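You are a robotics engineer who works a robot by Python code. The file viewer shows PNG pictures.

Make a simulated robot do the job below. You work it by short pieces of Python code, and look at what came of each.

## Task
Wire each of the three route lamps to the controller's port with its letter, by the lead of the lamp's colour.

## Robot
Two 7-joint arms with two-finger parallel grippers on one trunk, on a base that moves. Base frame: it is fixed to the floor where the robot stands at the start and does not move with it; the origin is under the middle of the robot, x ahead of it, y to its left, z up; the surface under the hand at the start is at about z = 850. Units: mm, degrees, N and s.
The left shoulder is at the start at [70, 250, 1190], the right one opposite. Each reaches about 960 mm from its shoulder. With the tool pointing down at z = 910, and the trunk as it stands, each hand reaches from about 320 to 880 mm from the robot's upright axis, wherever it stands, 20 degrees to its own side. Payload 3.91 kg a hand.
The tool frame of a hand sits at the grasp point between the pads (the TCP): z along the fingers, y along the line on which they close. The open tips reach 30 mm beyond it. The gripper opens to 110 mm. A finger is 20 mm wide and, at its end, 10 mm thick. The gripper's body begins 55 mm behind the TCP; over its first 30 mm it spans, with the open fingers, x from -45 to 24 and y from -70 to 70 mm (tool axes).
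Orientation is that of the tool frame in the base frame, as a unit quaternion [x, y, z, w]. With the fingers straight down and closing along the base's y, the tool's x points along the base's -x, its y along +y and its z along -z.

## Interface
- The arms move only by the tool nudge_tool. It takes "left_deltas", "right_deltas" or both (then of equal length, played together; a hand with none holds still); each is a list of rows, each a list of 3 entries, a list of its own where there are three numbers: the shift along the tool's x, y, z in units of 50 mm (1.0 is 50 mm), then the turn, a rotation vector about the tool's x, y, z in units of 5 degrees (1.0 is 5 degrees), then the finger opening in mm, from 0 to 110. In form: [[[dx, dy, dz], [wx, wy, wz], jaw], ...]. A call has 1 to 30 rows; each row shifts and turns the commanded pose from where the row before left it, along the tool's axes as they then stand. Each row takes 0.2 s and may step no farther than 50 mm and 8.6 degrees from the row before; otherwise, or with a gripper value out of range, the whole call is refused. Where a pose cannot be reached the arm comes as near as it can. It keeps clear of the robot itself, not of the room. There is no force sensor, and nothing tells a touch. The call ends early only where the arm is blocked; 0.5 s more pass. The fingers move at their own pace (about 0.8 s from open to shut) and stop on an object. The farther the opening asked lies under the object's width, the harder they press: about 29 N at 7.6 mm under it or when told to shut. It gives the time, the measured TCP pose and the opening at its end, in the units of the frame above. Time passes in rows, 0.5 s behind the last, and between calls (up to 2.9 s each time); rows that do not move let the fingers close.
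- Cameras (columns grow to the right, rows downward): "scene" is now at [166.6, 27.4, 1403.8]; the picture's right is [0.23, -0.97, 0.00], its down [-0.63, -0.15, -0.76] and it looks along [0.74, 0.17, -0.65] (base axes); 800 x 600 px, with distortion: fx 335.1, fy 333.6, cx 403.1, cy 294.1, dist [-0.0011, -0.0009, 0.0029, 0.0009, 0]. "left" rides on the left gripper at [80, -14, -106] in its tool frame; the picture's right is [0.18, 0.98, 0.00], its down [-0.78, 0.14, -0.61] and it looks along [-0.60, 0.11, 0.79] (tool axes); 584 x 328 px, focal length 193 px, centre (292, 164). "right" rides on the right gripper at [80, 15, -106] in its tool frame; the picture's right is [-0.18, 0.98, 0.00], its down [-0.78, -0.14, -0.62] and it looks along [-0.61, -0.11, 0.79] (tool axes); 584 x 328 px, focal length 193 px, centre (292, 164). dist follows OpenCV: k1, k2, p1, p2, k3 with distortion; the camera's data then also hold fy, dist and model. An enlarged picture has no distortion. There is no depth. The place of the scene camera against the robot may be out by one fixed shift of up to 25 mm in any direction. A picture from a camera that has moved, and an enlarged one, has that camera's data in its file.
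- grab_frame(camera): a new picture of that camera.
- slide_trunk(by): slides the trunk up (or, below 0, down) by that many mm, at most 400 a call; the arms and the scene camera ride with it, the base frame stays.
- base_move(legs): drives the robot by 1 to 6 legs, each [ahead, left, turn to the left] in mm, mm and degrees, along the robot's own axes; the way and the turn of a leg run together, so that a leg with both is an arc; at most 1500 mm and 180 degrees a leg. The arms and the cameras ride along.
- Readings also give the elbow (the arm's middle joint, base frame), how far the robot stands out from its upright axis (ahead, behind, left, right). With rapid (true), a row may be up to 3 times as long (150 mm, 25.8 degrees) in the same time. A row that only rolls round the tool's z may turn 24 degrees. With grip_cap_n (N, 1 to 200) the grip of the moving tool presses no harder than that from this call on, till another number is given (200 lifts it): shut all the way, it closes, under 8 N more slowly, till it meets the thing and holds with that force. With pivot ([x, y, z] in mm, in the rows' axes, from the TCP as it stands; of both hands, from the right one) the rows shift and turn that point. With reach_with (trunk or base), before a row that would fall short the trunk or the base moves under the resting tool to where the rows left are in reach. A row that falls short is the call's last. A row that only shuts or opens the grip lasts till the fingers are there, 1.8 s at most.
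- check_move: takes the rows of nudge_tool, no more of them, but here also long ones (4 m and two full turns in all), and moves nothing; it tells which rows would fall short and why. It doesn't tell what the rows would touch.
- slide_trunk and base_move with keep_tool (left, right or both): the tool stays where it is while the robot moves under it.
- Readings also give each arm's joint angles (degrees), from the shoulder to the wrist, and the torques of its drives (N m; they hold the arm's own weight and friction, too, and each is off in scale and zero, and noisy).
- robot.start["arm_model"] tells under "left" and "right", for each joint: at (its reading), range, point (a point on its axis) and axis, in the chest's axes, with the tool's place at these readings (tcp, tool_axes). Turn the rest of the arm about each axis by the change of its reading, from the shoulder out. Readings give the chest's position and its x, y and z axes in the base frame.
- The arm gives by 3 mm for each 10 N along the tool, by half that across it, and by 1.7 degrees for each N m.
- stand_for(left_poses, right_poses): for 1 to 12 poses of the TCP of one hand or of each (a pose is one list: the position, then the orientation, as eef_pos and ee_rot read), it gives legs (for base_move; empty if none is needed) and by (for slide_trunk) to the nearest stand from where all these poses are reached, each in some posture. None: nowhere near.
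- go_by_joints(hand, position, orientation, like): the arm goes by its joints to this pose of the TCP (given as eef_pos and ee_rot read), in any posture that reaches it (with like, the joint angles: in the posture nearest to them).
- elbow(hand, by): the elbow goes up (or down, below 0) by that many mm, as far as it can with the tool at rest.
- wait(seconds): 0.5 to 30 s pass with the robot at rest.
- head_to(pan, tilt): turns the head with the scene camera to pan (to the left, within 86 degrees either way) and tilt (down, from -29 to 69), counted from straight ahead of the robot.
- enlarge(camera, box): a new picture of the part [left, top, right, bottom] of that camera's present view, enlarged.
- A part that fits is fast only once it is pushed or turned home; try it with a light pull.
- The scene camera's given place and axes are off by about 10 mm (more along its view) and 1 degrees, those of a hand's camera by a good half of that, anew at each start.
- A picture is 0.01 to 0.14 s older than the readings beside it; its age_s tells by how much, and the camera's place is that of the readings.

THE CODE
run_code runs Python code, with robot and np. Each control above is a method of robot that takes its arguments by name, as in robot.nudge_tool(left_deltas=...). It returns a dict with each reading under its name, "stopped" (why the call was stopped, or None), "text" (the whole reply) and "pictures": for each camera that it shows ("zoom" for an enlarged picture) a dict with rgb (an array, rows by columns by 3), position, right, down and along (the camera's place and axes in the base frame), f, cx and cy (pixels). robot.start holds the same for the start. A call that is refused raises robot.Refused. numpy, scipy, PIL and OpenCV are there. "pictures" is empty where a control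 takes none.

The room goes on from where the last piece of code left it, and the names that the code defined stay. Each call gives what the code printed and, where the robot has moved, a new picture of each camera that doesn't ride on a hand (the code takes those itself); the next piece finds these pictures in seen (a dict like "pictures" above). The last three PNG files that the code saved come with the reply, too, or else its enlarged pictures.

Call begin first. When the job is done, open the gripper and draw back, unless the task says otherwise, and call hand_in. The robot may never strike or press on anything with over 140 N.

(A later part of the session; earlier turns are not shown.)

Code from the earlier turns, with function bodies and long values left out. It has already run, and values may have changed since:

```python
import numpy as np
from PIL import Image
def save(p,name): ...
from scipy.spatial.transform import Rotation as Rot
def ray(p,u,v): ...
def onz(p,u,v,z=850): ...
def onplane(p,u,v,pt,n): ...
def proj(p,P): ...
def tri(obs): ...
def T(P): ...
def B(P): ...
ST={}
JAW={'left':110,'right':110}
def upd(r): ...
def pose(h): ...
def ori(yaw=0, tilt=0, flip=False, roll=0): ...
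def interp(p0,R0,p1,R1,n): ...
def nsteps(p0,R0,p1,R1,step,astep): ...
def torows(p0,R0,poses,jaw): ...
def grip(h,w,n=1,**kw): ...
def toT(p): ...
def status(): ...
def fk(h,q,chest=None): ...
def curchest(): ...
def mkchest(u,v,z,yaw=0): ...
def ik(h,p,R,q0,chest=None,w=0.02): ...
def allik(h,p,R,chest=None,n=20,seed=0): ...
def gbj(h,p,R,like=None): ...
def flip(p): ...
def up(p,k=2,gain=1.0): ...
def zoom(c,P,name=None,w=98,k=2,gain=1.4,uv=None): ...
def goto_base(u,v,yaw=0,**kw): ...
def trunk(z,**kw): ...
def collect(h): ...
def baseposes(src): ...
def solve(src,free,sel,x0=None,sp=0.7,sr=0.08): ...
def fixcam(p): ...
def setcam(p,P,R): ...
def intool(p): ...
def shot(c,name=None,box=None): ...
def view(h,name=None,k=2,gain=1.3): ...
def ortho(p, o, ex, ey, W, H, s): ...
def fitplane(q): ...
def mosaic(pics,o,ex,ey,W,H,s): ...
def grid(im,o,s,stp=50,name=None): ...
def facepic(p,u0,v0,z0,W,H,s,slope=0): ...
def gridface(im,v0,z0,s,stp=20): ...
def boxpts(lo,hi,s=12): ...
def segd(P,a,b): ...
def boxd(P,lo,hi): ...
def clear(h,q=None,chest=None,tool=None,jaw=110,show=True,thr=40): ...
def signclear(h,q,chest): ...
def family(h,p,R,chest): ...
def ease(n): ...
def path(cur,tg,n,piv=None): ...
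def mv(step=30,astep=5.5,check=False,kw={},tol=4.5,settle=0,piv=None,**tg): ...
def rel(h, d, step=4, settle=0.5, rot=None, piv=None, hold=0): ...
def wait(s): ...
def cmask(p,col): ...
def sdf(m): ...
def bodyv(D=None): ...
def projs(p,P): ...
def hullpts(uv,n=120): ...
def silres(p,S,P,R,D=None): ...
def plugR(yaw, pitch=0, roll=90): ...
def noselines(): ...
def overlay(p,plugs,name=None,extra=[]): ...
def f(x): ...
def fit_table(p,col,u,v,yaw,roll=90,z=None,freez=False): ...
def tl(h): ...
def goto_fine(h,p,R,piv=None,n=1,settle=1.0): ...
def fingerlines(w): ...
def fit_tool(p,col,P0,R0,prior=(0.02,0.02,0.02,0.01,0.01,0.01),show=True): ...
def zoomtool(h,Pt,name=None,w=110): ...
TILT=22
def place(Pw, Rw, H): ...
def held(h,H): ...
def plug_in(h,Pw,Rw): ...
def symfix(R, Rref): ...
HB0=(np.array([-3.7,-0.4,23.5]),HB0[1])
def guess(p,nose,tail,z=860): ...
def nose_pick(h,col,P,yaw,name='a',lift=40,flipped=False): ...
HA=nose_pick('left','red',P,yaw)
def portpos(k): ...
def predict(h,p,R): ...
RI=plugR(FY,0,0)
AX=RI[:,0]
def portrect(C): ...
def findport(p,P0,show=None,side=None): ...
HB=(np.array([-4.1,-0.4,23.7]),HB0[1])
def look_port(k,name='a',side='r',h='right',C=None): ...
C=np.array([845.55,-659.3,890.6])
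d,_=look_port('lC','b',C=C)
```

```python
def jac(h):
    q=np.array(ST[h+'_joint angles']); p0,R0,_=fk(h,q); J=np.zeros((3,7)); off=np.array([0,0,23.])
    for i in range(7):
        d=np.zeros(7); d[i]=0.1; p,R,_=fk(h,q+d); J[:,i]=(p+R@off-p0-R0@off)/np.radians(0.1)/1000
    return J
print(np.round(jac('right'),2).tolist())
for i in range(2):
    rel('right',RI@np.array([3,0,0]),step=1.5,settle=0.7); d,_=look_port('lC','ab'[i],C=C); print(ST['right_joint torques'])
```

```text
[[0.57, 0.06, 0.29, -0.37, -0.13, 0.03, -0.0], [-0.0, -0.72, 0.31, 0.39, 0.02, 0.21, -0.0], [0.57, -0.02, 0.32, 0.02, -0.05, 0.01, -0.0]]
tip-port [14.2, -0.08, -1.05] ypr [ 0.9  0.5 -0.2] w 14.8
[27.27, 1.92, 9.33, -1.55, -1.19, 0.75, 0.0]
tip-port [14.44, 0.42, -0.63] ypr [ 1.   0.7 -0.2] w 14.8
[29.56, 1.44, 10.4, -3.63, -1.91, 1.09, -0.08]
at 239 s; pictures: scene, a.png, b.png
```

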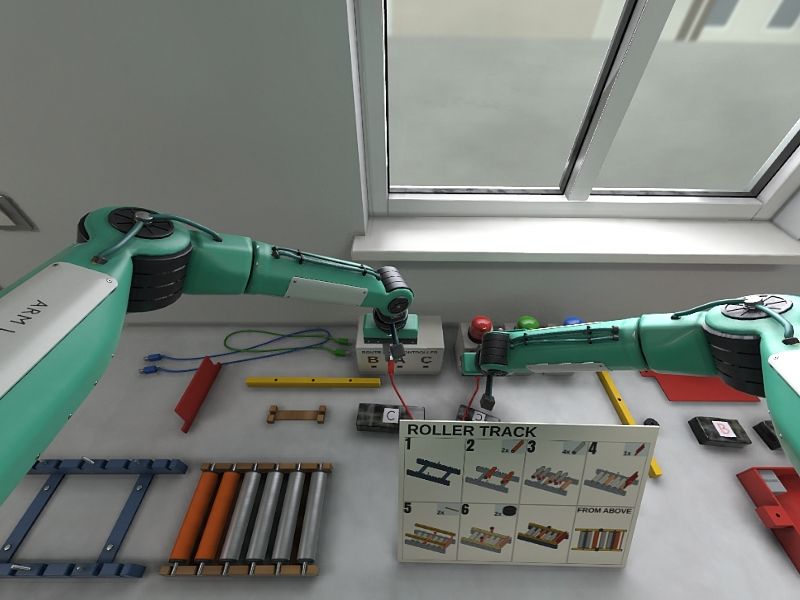

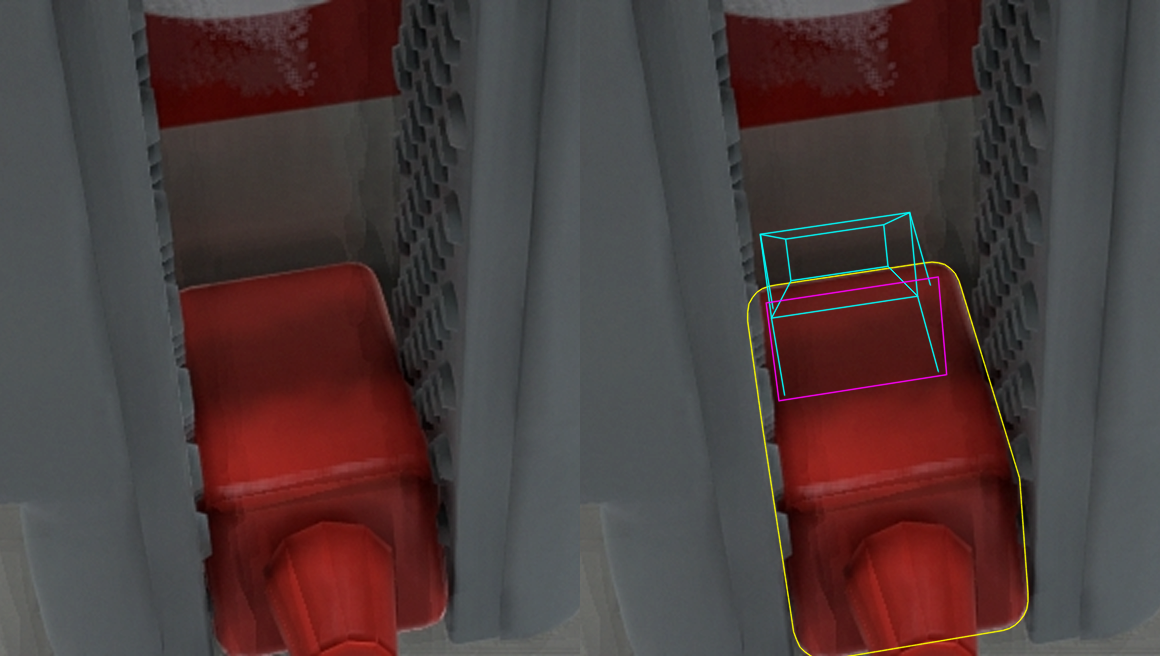

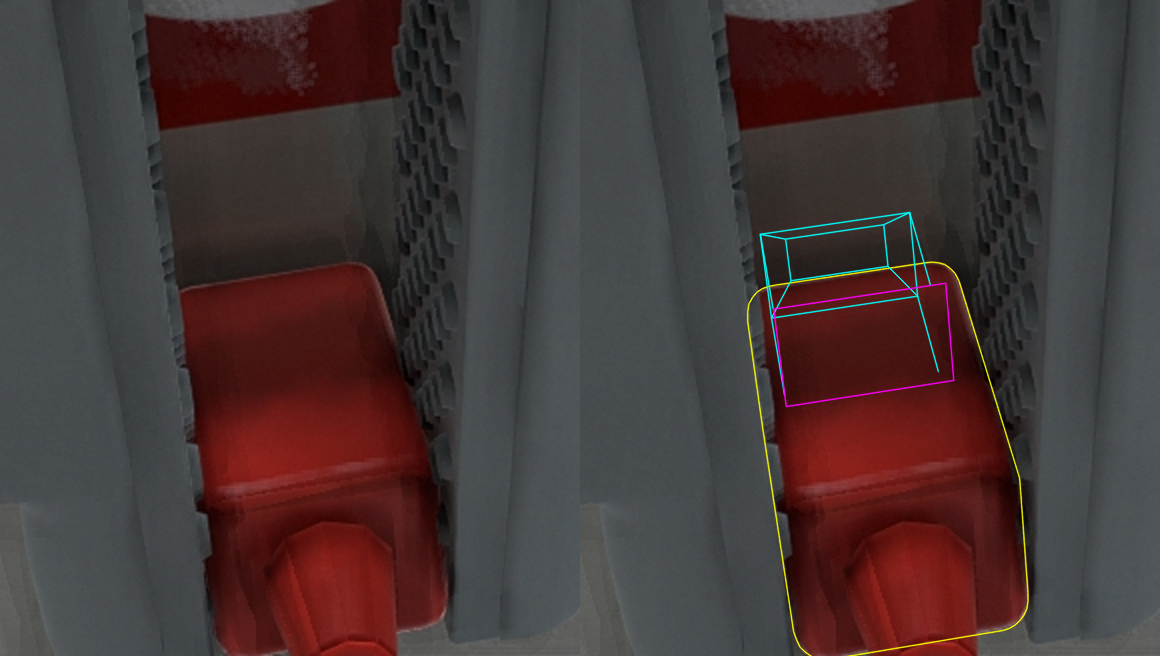

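```python
rel('right',RI@np.array([-7,0,0]),step=2,settle=0.7); d,_=look_port('lC','a',C=C); print(ST['right_joint torques'])
rel('right',RI@np.array([-2,0,0]),step=1,settle=0.7); d,_=look_port('lC','b',C=C); print(ST['right_joint torques'])
```

```text
tip-port [14.33, -0.03, -1.22] ypr [ 1.   0.2 -0.1] w 14.8
[23.38, 1.51, 7.08, 1.11, -0.33, 0.34, 0.09]
tip-port [13.45, 0.1, -1.05] ypr [ 1.1  0.  -0.1] w 14.8
[21.19, 3.57, 4.92, 1.91, 0.11, -0.17, 0.03]
at 242 s; pictures: scene, a.png, b.png
```

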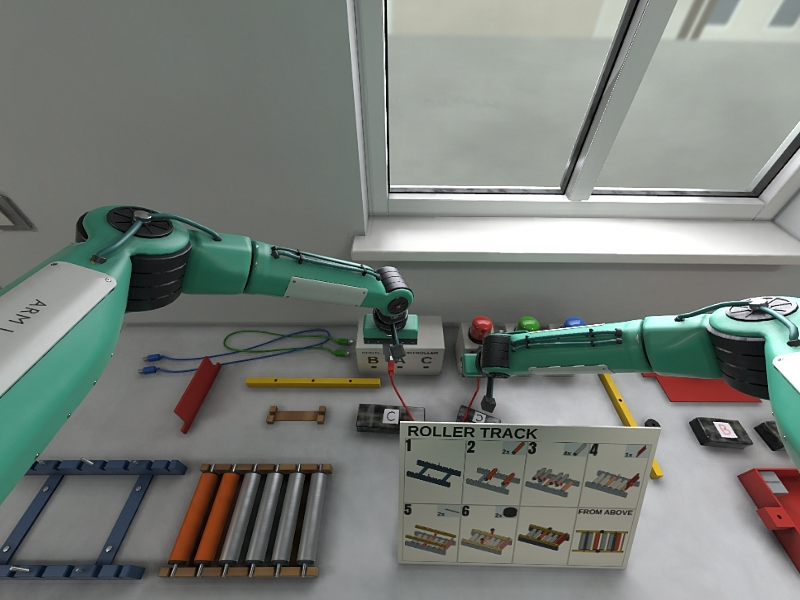

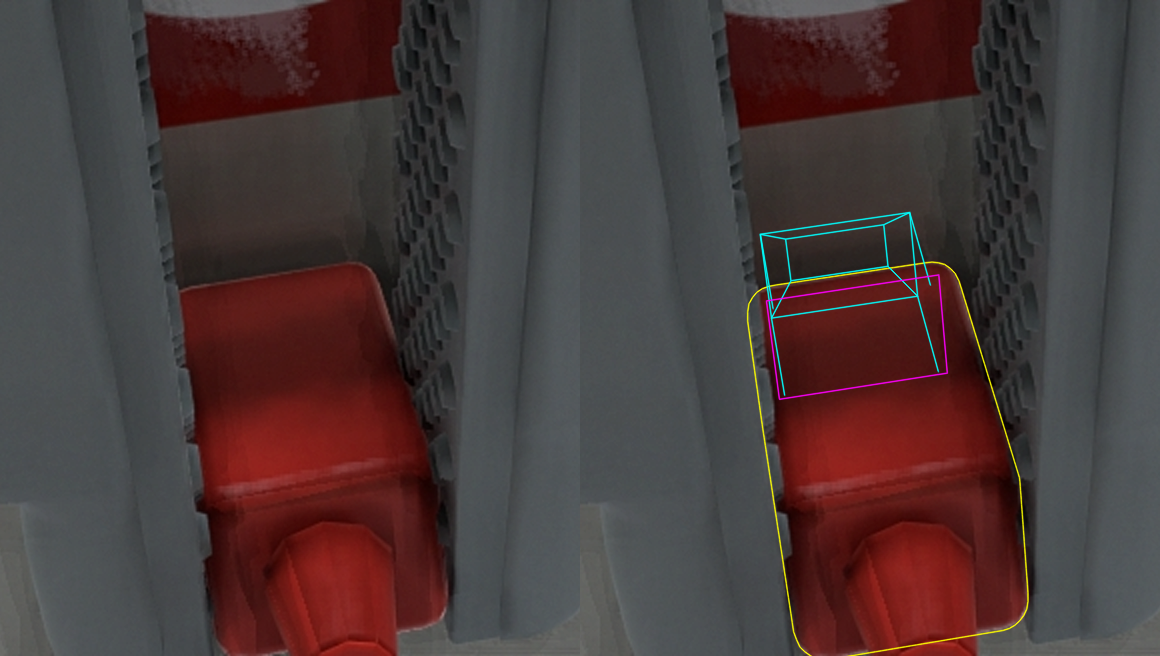

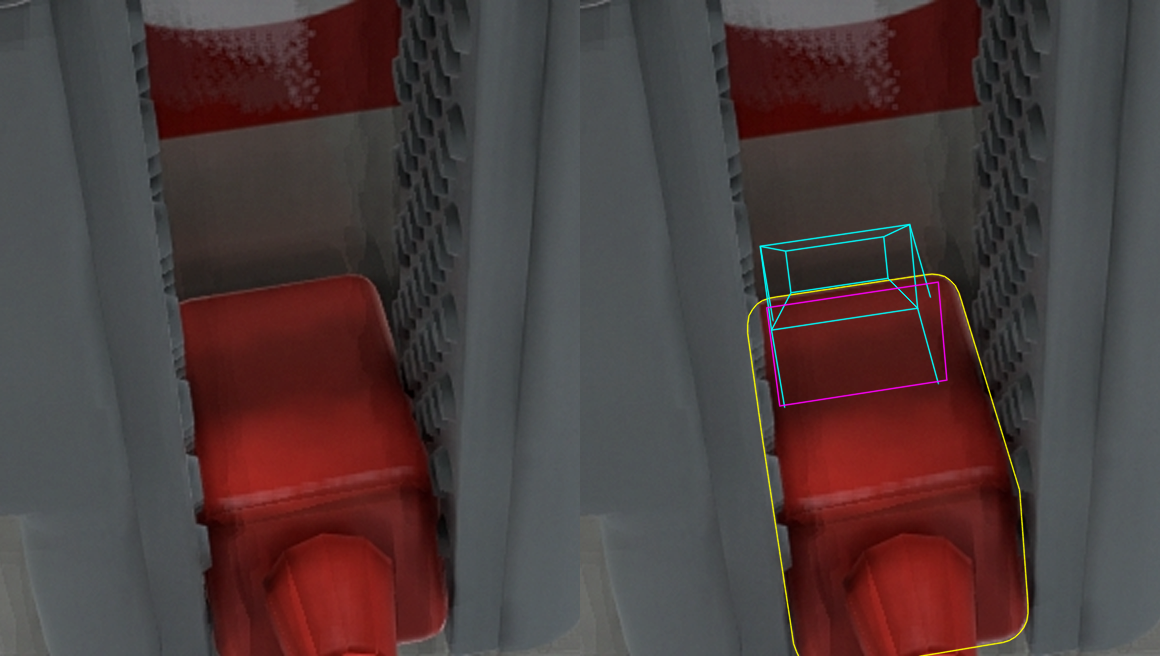

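```python
rel('right',RI@np.array([6,0,0]),step=2,settle=0.5); rel('right',RI@np.array([-3.5,0,0]),step=2,settle=0.5)
grip('right',36,2)
tp,tR=pose('right'); rel('right',-tR[:,2]*20+[0,0,10],step=6,settle=0.5)
rel('right',[-10,0,45],step=10,settle=1); clear('right',jaw=36)
z=zoom('right',portpos('lC')-AX*14,'a',w=110); view('right','b'); status()
```

```text
right clear {'lamps-body': 37, 'lamps-fing': 22}
left [ 799.8 -440.9 1018.3] z [0.0, 0.0, -1.0] x [-1.0, -0.01, -0.0] w 7.0 elbow [ 644.1 -158.  1400.6] q [82.5, 11.3, -118.3, 75.4, 89.6, -59.0, 66.6]
right [ 803.9 -658.2  984.6] z [0.37, 0.01, -0.93] x [-0.93, -0.02, -0.37] w 35.9 elbow [ 589.8 -924.  1381.3] q [78.2, 33.4, -120.0, 92.3, 49.1, -48.3, 82.1]
base [ 186.7 -469.4] 0.2 chest [ 191.8 -469.5 1461.2] t 249.8
at 250 s; pictures: scene, a.png, b.png
```

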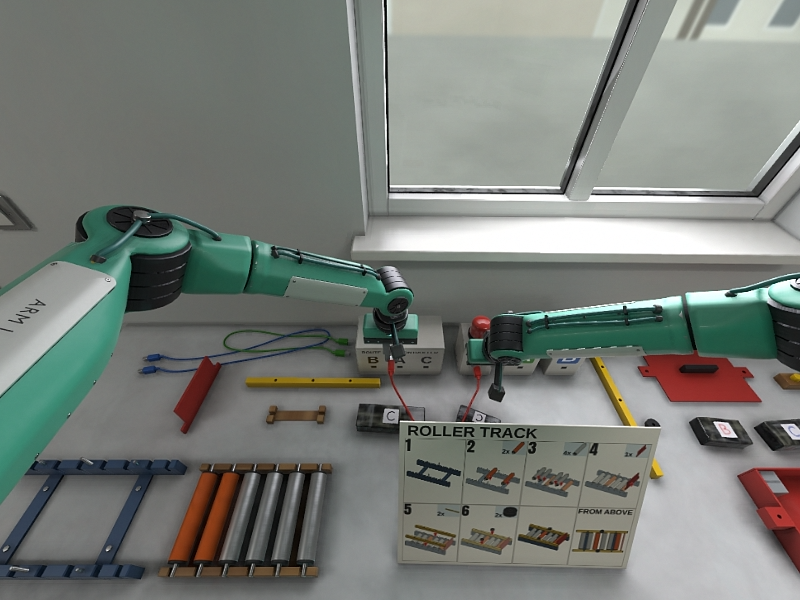

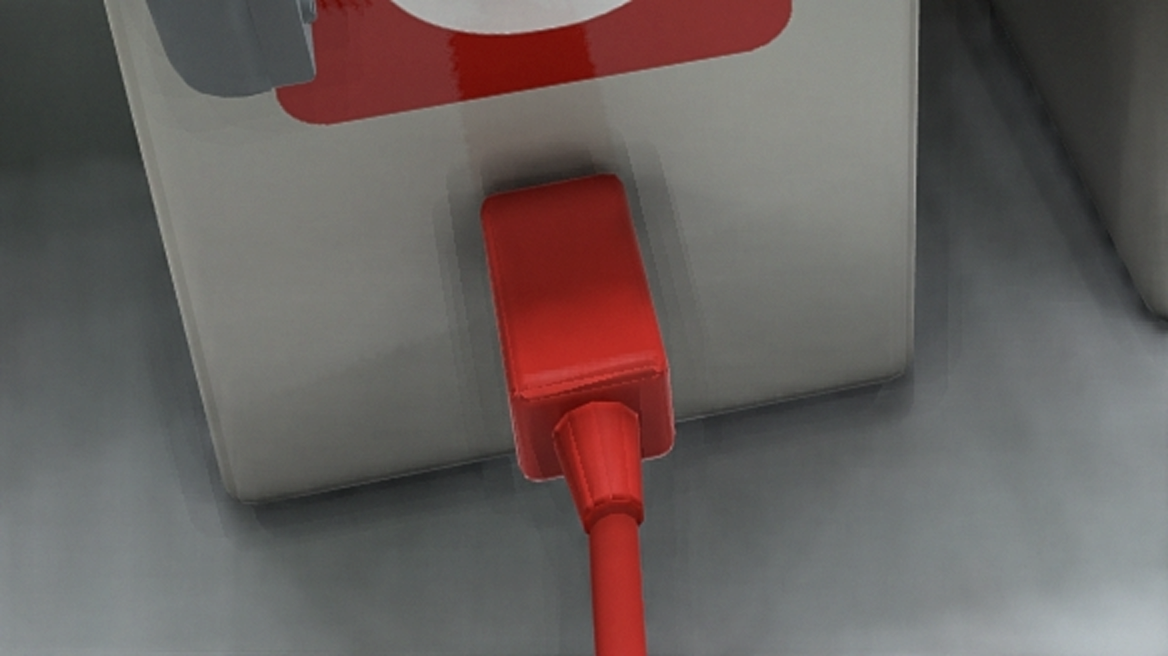

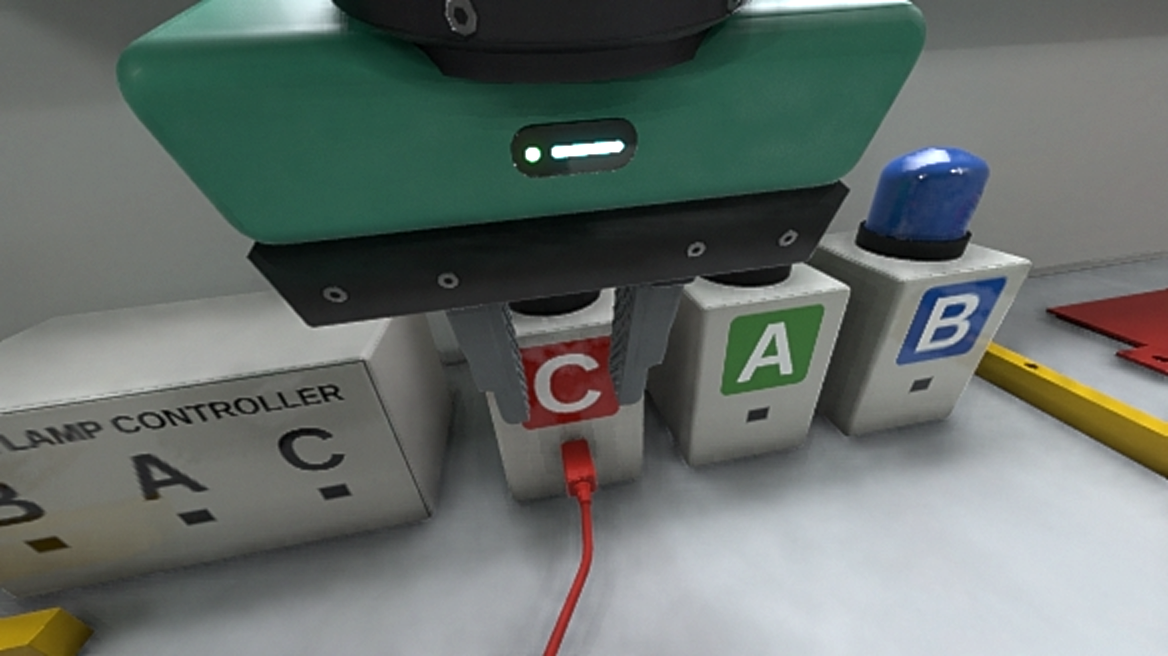

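```python
def handover_setup(col,PH,yaw=0,rl=45):
    global HA
    RL=ori(yaw,0,roll=-rl); pl=np.array(PH,float)-RL@HA[0]; print('left',predict('left',pl,RL))
    mv(left=(pl,RL),step=20)
    RR=ori(yaw,TILT,roll=90-rl); pr=np.array(PH,float)-RR@HB0[0]
    JAW['right']=36; print('right',predict('right',pr-RR[:,2]*110,RR),predict('right',pr,RR))
    mv(right=(pr-RR[:,2]*110,RR),step=25)
    mv(right=(pr-RR[:,2]*45,RR),step=15,settle=1)
    z=zoomtool('left',[22,0,24]); HA=fit_tool(z,col,*HA)
    Pw,Rw=held('left',HA); Rw=symfix(Rw,pose('right')[1]@HB0[1])
    p1,R1=place(Pw,Rw,HB0)
    goto_fine('right',p1-R1[:,2]*16,R1)
    Pw,Rw=held('left',HA); h0=plug_in('right',Pw,Rw); h0=(h0[0],symfix(h0[1],HB0[1])); print(h0[0])
    z=zoomtool('right',h0[0]); h1=fit_tool(z,col,*h0); overlay(intool(z),[h1],'a',fingerlines(ST['right_width'])); view('left','b')
    return h1
def handover_finish(col,h1):
    global HB
    assert np.linalg.norm(h1[0]-HB0[0]-[0,0,16])<4
    tp,tR=pose('right'); rel('right',tR@(h1[0]-HB0[0]),settle=0.8)
    z=zoomtool('right',HB0[0]); h2=fit_tool(z,col,HB0[0],h1[1])
    grip('right',22); w=grip('right',0,2); print('right width',w); assert 13<w<17
    grip('left',30,2)
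    tp,tR=pose('left'); rel('left',-tR[:,2]*40-tR[:,0]*10,step=8,settle=1)
    z=zoomtool('right',HB0[0]+[-8,0,3]); h3=fit_tool(z,col,HB0[0],HB0[1])
    HB=(np.array([(h2[0][0]+h3[0][0])/2,-0.3,(h2[0][2]+h3[0][2])/2]),HB0[1])
    overlay(intool(z),[HB],'a',fingerlines(ST['right_width'])); view('left','b')
mv(right=([795,-690,1170],ori(0,TILT)),step=25); clear('right',jaw=36)
h1=handover_setup('red',[805,-470,1100]); status()
```

```text
right clear {}
left {}
right {} {}
in tool [25.67, -0.37, 25.19] drot [0.9, 0.2, 0.6] res 0.026
at [ 785.1 -494.  1128.3] err [-1.   0.3  2.3] [0.26, 0.04, -0.09]
[-4.  -2.3 41.3]
in tool [-4.77, -1.5, 41.17] drot [0.5, -1.5, -0.5] res 0.067
left [ 830.2 -451.5 1118.3] z [-0.01, -0.71, -0.71] x [-1.0, 0.0, 0.01] w 7.0 elbow [ 597.   -41.8 1349.8] q [71.3, 28.7, -93.0, 79.5, 113.9, -43.7, 32.1]
right [ 785.  -494.5 1127.7] z [0.37, 0.66, -0.65] x [-0.93, 0.27, -0.26] w 35.9 elbow [ 570.5 -942.7 1367.1] q [72.5, 37.1, -100.4, 102.9, 53.9, -25.2, 91.5]
base [ 186.7 -469.4] 0.2 chest [ 191.7 -468.4 1470.2] t 262.7
at 263 s; pictures: scene, a.png, b.png
```

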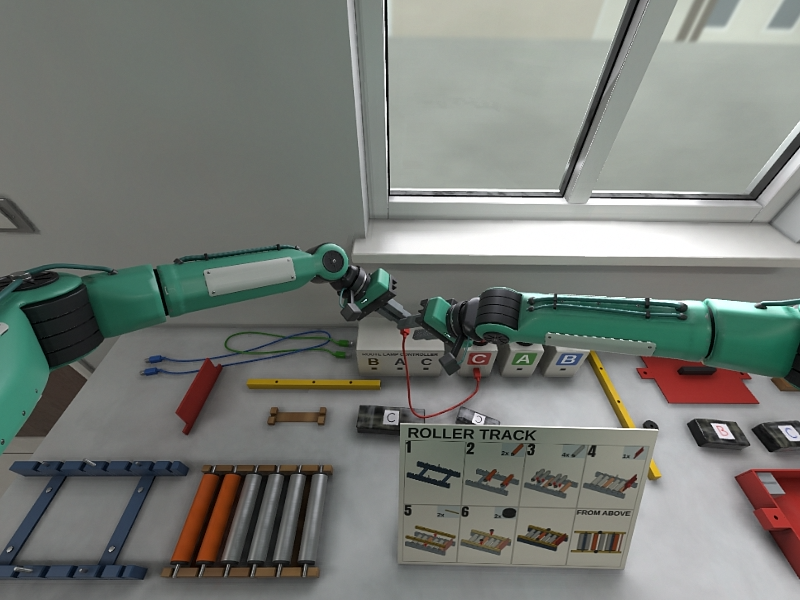

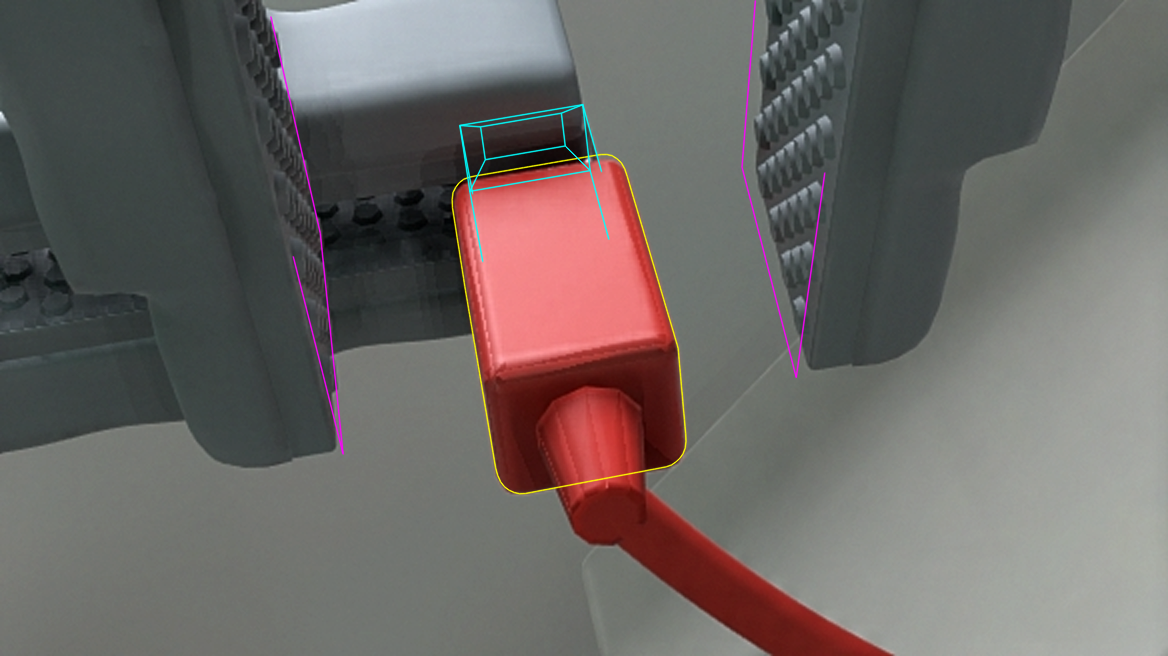

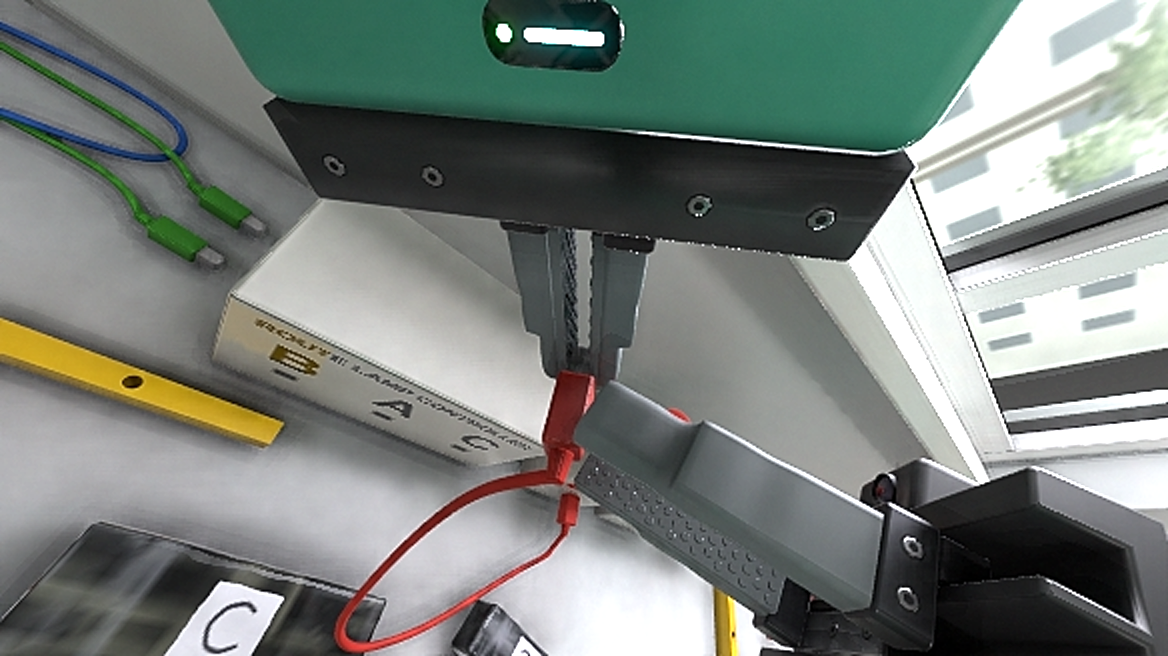

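```python
handover_finish('red',h1); print(HB[0])
mv(left=([760,-200,1200],ori(0,0)),step=25)
pre,Rpre=place(portpos('cC')-AX*(27+16),RI,HB); print(pre)
mv(right=([pre[0],pre[1],1100],Rpre),step=15); clear('right',jaw=16)
print(predict('right',[pre[0],pre[1],1040],Rpre),predict('right',pre,Rpre)); status()
```

```text
in tool [-3.76, -0.03, 22.35] drot [-0.5, -0.2, 0.1] res 0.067
right width 14.7
in tool [-4.27, -0.69, 23.62] drot [0.4, -0.7, 0.3] res 0.206
[-4.  -0.3 23. ]
[ 787.2 -528.2  910.1]
right clear {}
{'sign-cam': 36} {'ctrl-body': 31, 'ctrl-fing': 32, 'blk-fing': 38}
left [ 760.4 -198.  1199.6] z [0.0, 0.0, -1.0] x [-1.0, 0.0, -0.0] w 29.7 elbow [ 527.4   72.8 1490.8] q [97.5, 49.7, -110.5, 104.3, 90.7, -74.4, 53.6]
right [ 787.4 -530.6 1101.8] z [0.37, 0.0, -0.93] x [-0.93, -0.02, -0.37] w 14.7 elbow [ 628.  -860.2 1428.3] q [86.0, 23.7, -112.8, 100.4, 57.0, -64.2, 88.3]
base [ 186.7 -469.4] 0.2 chest [ 190.9 -466.2 1462.2] t 275.5
at 276 s; pictures: scene, a.png, b.png
```

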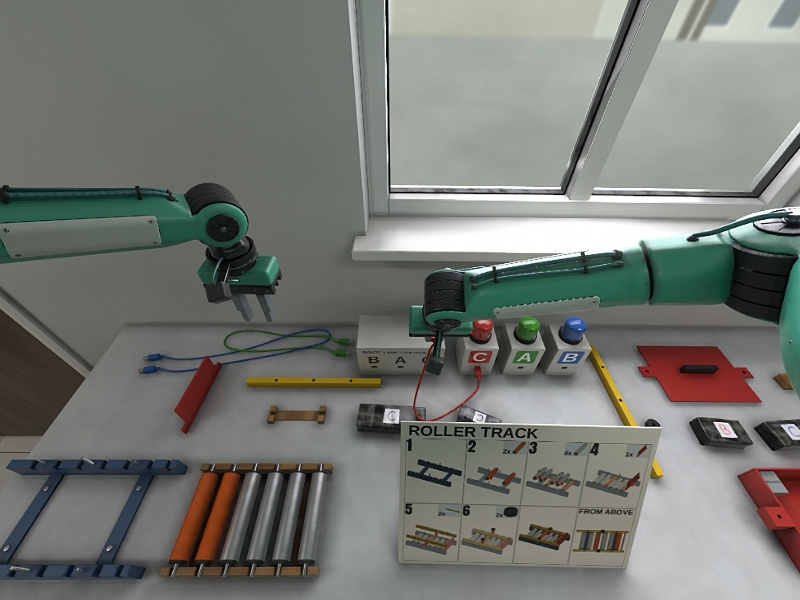

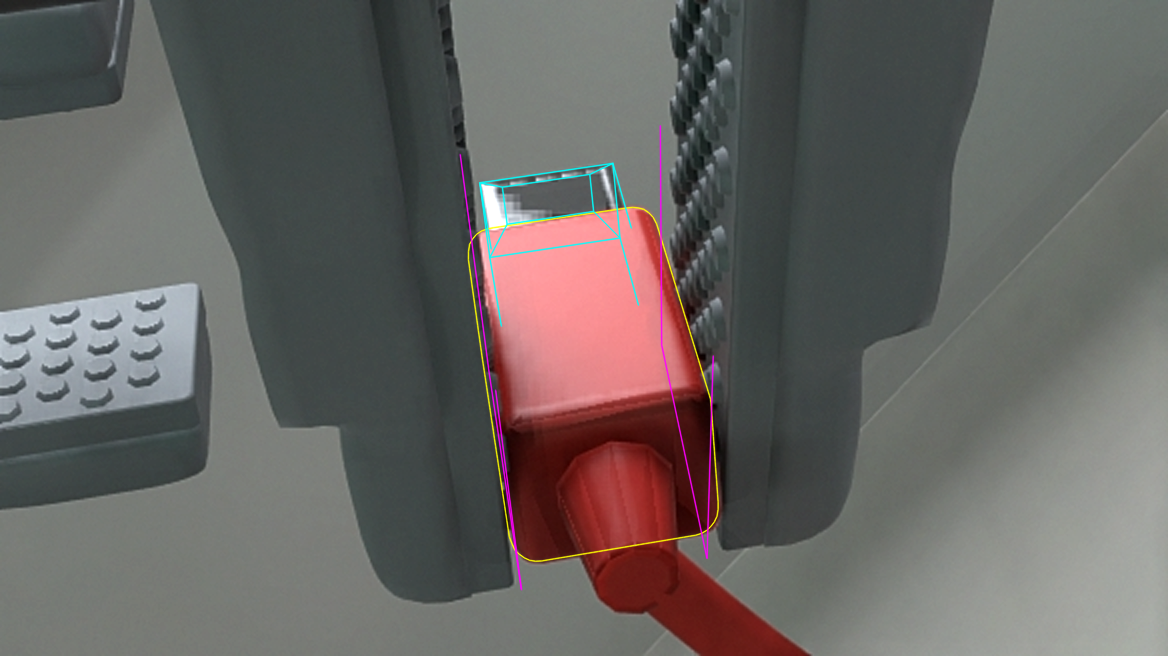

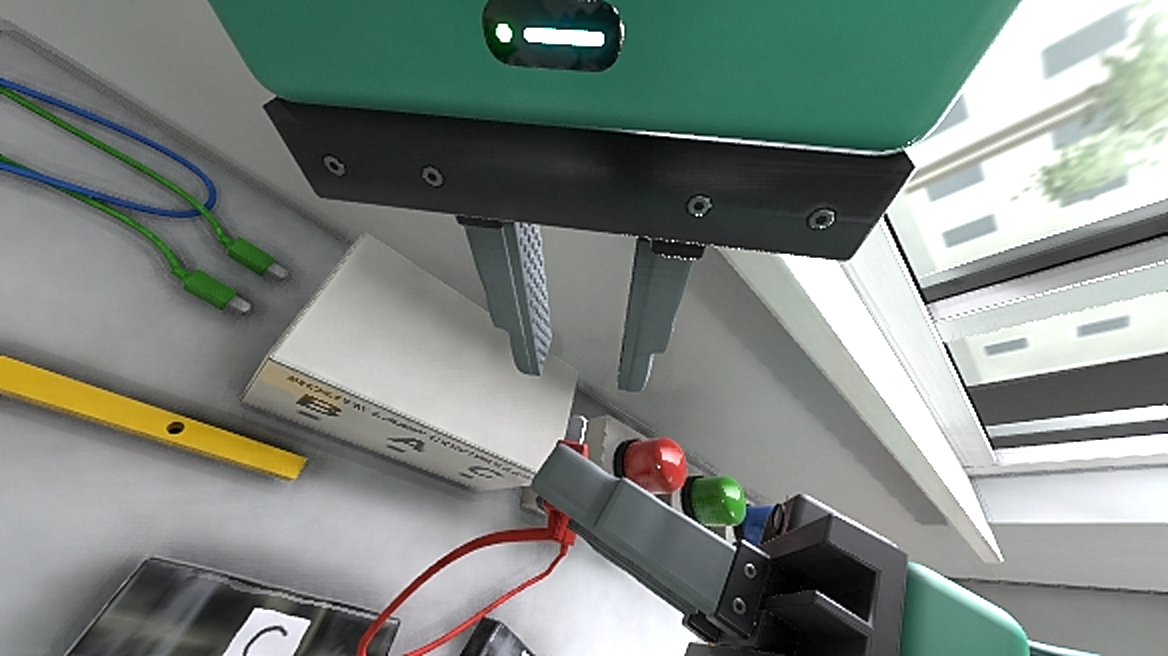

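```python
mv(right=([pre[0]+4,pre[1],990],Rpre),step=15); clear('right',jaw=16); print(predict('right',pre,Rpre))
mv(right=(pre,Rpre),step=12,settle=1.5); clear('right',jaw=16)
d,C=look_port('cC','a'); view('right','b'); print(ST['right_joint torques'])
```

```text
right clear {'ctrl-fing': 31}
{'ctrl-body': 31, 'ctrl-fing': 32, 'blk-fing': 38}
right clear {'ctrl-body': 34, 'ctrl-fing': 34, 'blk-fing': 37}
port [842.51, -526.81, 889.16] size 13.5 9.92
tip-port [-15.12, -0.47, 0.82] ypr [ 1.5 -0.   0.3] w 14.7
[22.77, 0.66, 6.55, 1.72, -0.25, 0.06, 0.08]
at 281 s; pictures: scene, a.png, b.png
```

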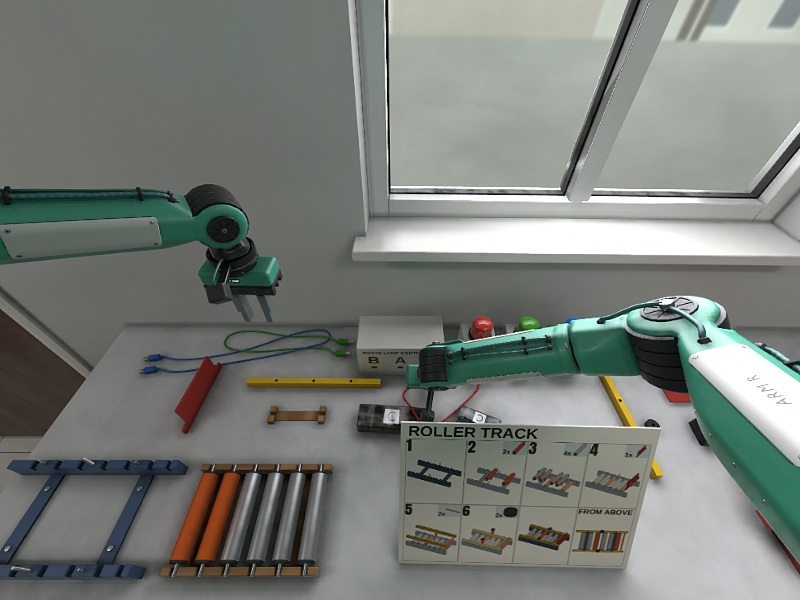

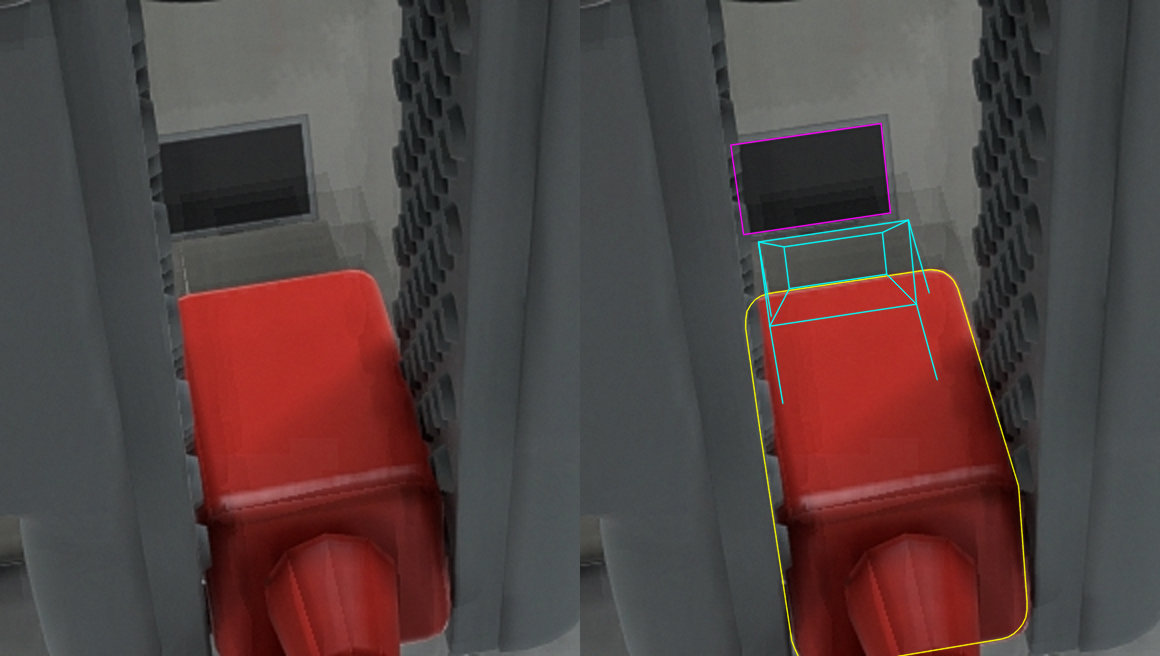

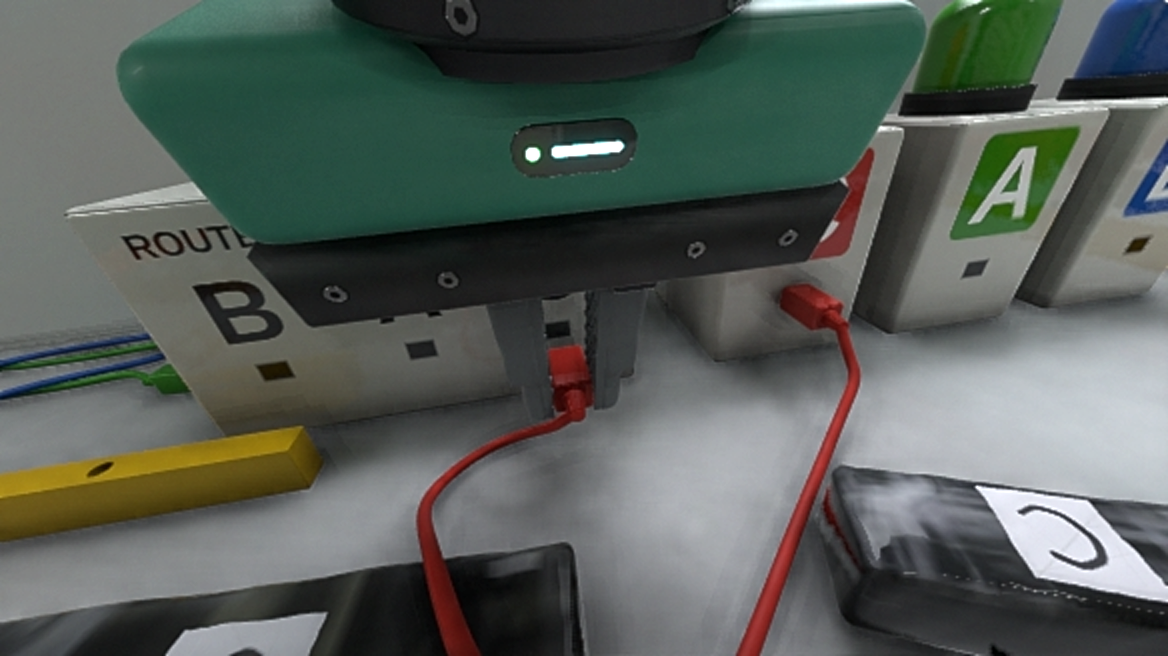

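```python
rel('right',RI@(np.array([-4,0.1,0.3])-d),settle=1)
d,C=look_port('cC','a')
```

```text
port [842.51, -526.97, 889.74] size 12.92 3.5
tip-port [-4.98, 1.12, 1.16] ypr [ 1.5 -0.   0.3] w 14.7
at 283 s; pictures: scene, a.png
```

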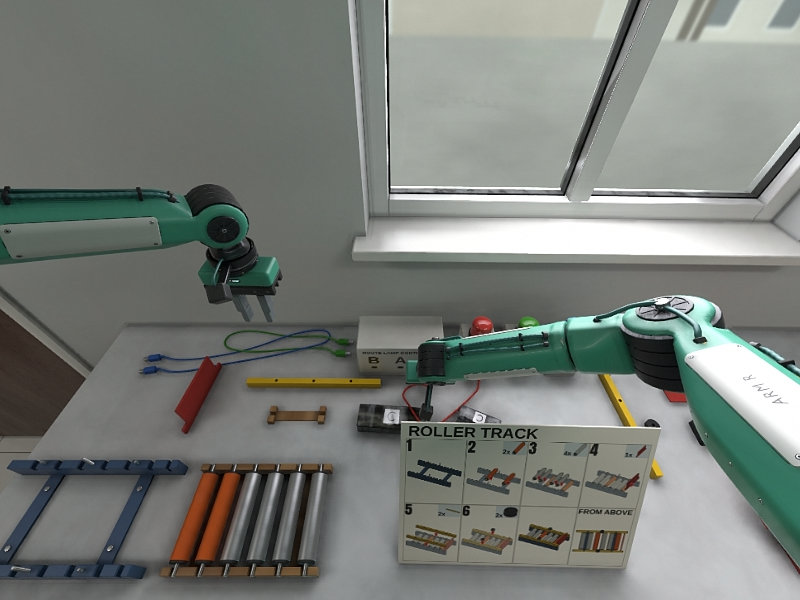

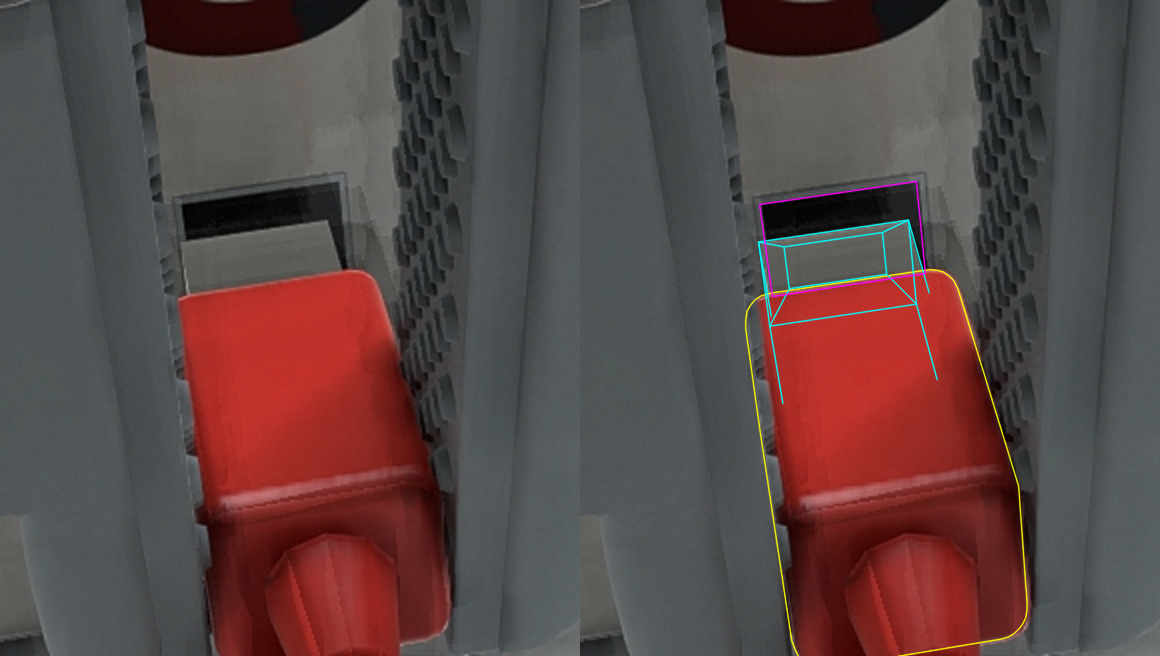

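```python
rel('right',RI@np.array([2,-1.0,-0.8]),settle=0.7)
d,_=look_port('cC','a',C=C)
rel('right',RI@np.array([7,0,0]),step=1.5,settle=0.7)
d,_=look_port('cC','b',C=C); print(ST['right_joint torques'])
```

```text
tip-port [-1.72, -0.61, 0.74] ypr [ 1.5 -0.   0.3] w 14.7
tip-port [4.59, -0.54, 0.1] ypr [1.5 0.  0.3] w 14.7
[24.23, 1.06, 7.17, 1.65, -0.34, 0.01, -0.01]
at 286 s; pictures: scene, a.png, b.png
```

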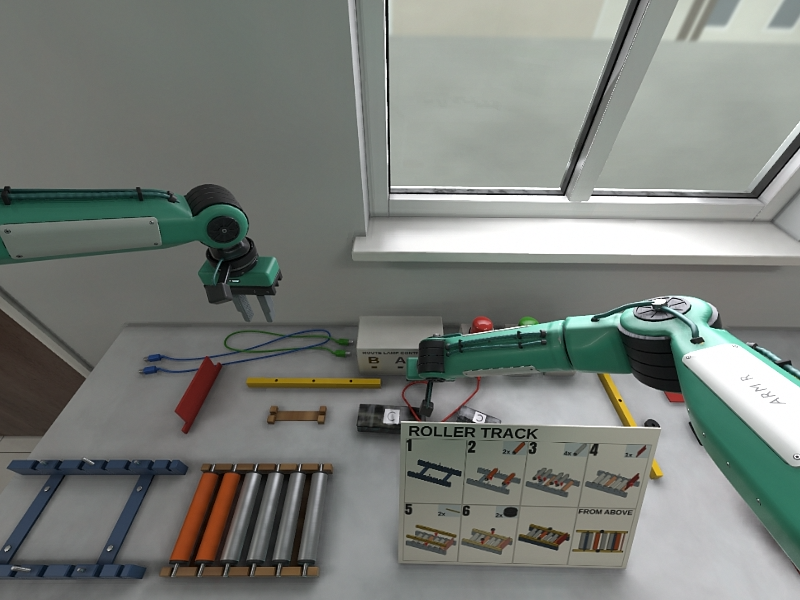

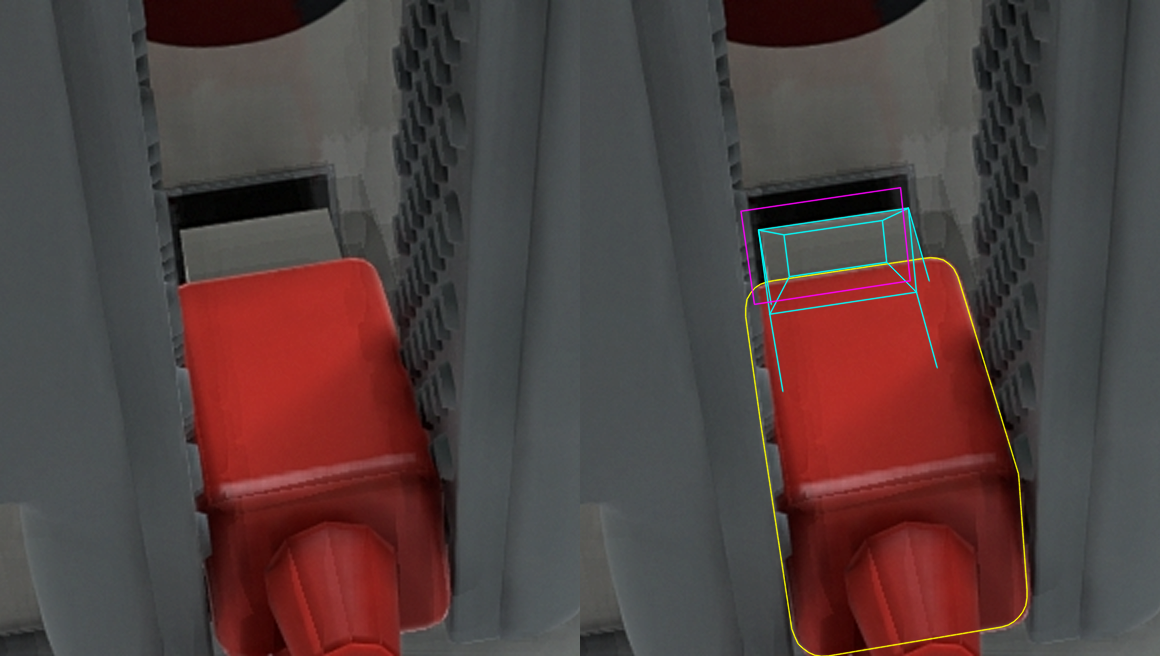

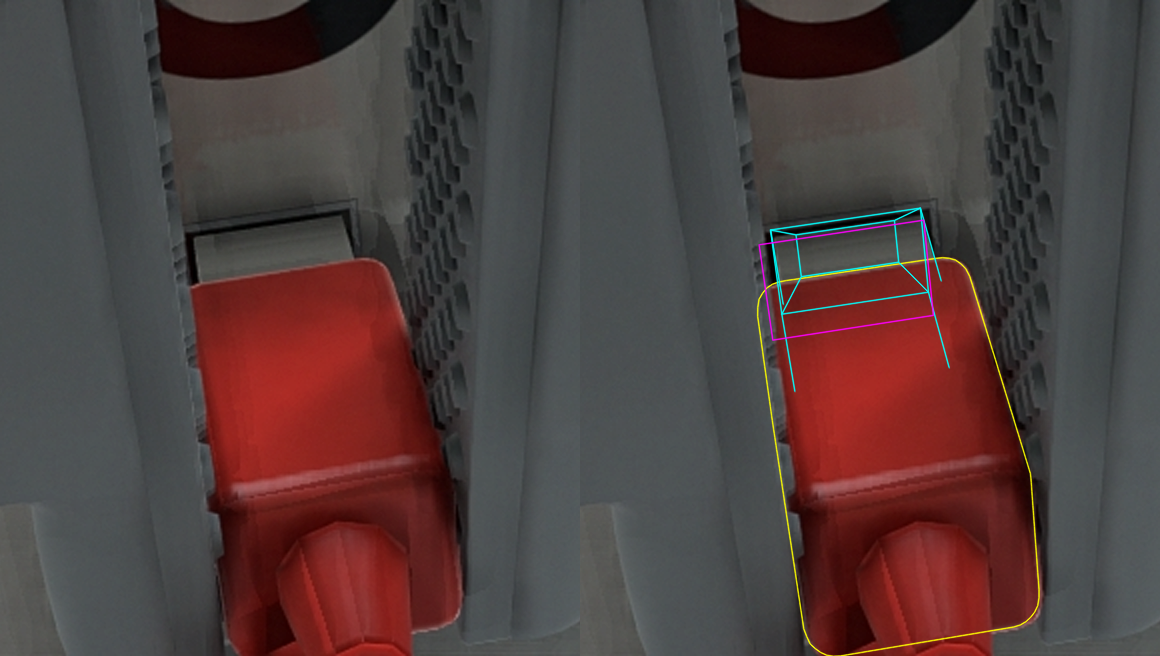

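```python
def push_home(k,C,start):
    cmd=start; last=None; ds=[]
    for st in (5,4,3,3,2.5,2):
        rel('right',RI@np.array([st,0,0]),step=1.5,settle=0.6); cmd+=st
        d,_=look_port(k,'a',C=C); print(' cmd',round(cmd,1),ST['right_joint torques']); ds.append(d[0])
        if cmd-d[0]>6.2 and d[0]>12.3 and ds[-2]>12.3: break
    home=np.mean(ds[-2:]); back=cmd-home
    rel('right',RI@np.array([-(back+2.5),0,0]),step=2,settle=0.7); d,_=look_port(k,'b',C=C); print(' pull',ST['right_joint torques'])
    rel('right',RI@np.array([6.5,0,0]),step=2,settle=0.5); rel('right',RI@np.array([-3.5,0,0]),step=2,settle=0.5)
push_home('cC',C,5.0)
```

```text
tip-port [8.53, 0.37, -0.18] ypr [1.4 0.5 0.2] w 14.7
 cmd 10.0 [25.09, -0.68, 8.28, 0.01, -0.81, 0.31, -0.01]
tip-port [10.06, -0.52, 0.38] ypr [1.4 0.6 0.2] w 14.7
 cmd 14.0 [28.4, 1.12, 8.87, -2.21, -1.41, 0.34, -0.07]
tip-port [13.73, 0.22, -0.52] ypr [1.4 0.7 0.2] w 14.7
 cmd 17.0 [29.8, 0.87, 9.0, -1.1, -1.63, 0.54, -0.02]
tip-port [13.87, -0.25, -1.33] ypr [1.3 0.9 0.1] w 14.7
 cmd 20.0 [30.56, 0.84, 10.07, -2.81, -2.05, 0.91, 0.07]
tip-port [13.86, -0.18, -1.36] ypr [1.5 0.9 0.1] w 14.7
 cmd 22.5 [32.32, 1.53, 10.68, -4.51, -2.61, 1.21, -0.1]
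tip-port [13.99, -0.3, -0.36] ypr [1.4 0.2 0.2] w 14.7
 pull [23.01, -1.29, 6.81, 2.74, 0.07, 0.09, 0.02]
at 297 s; pictures: scene, a.png, b.png
```

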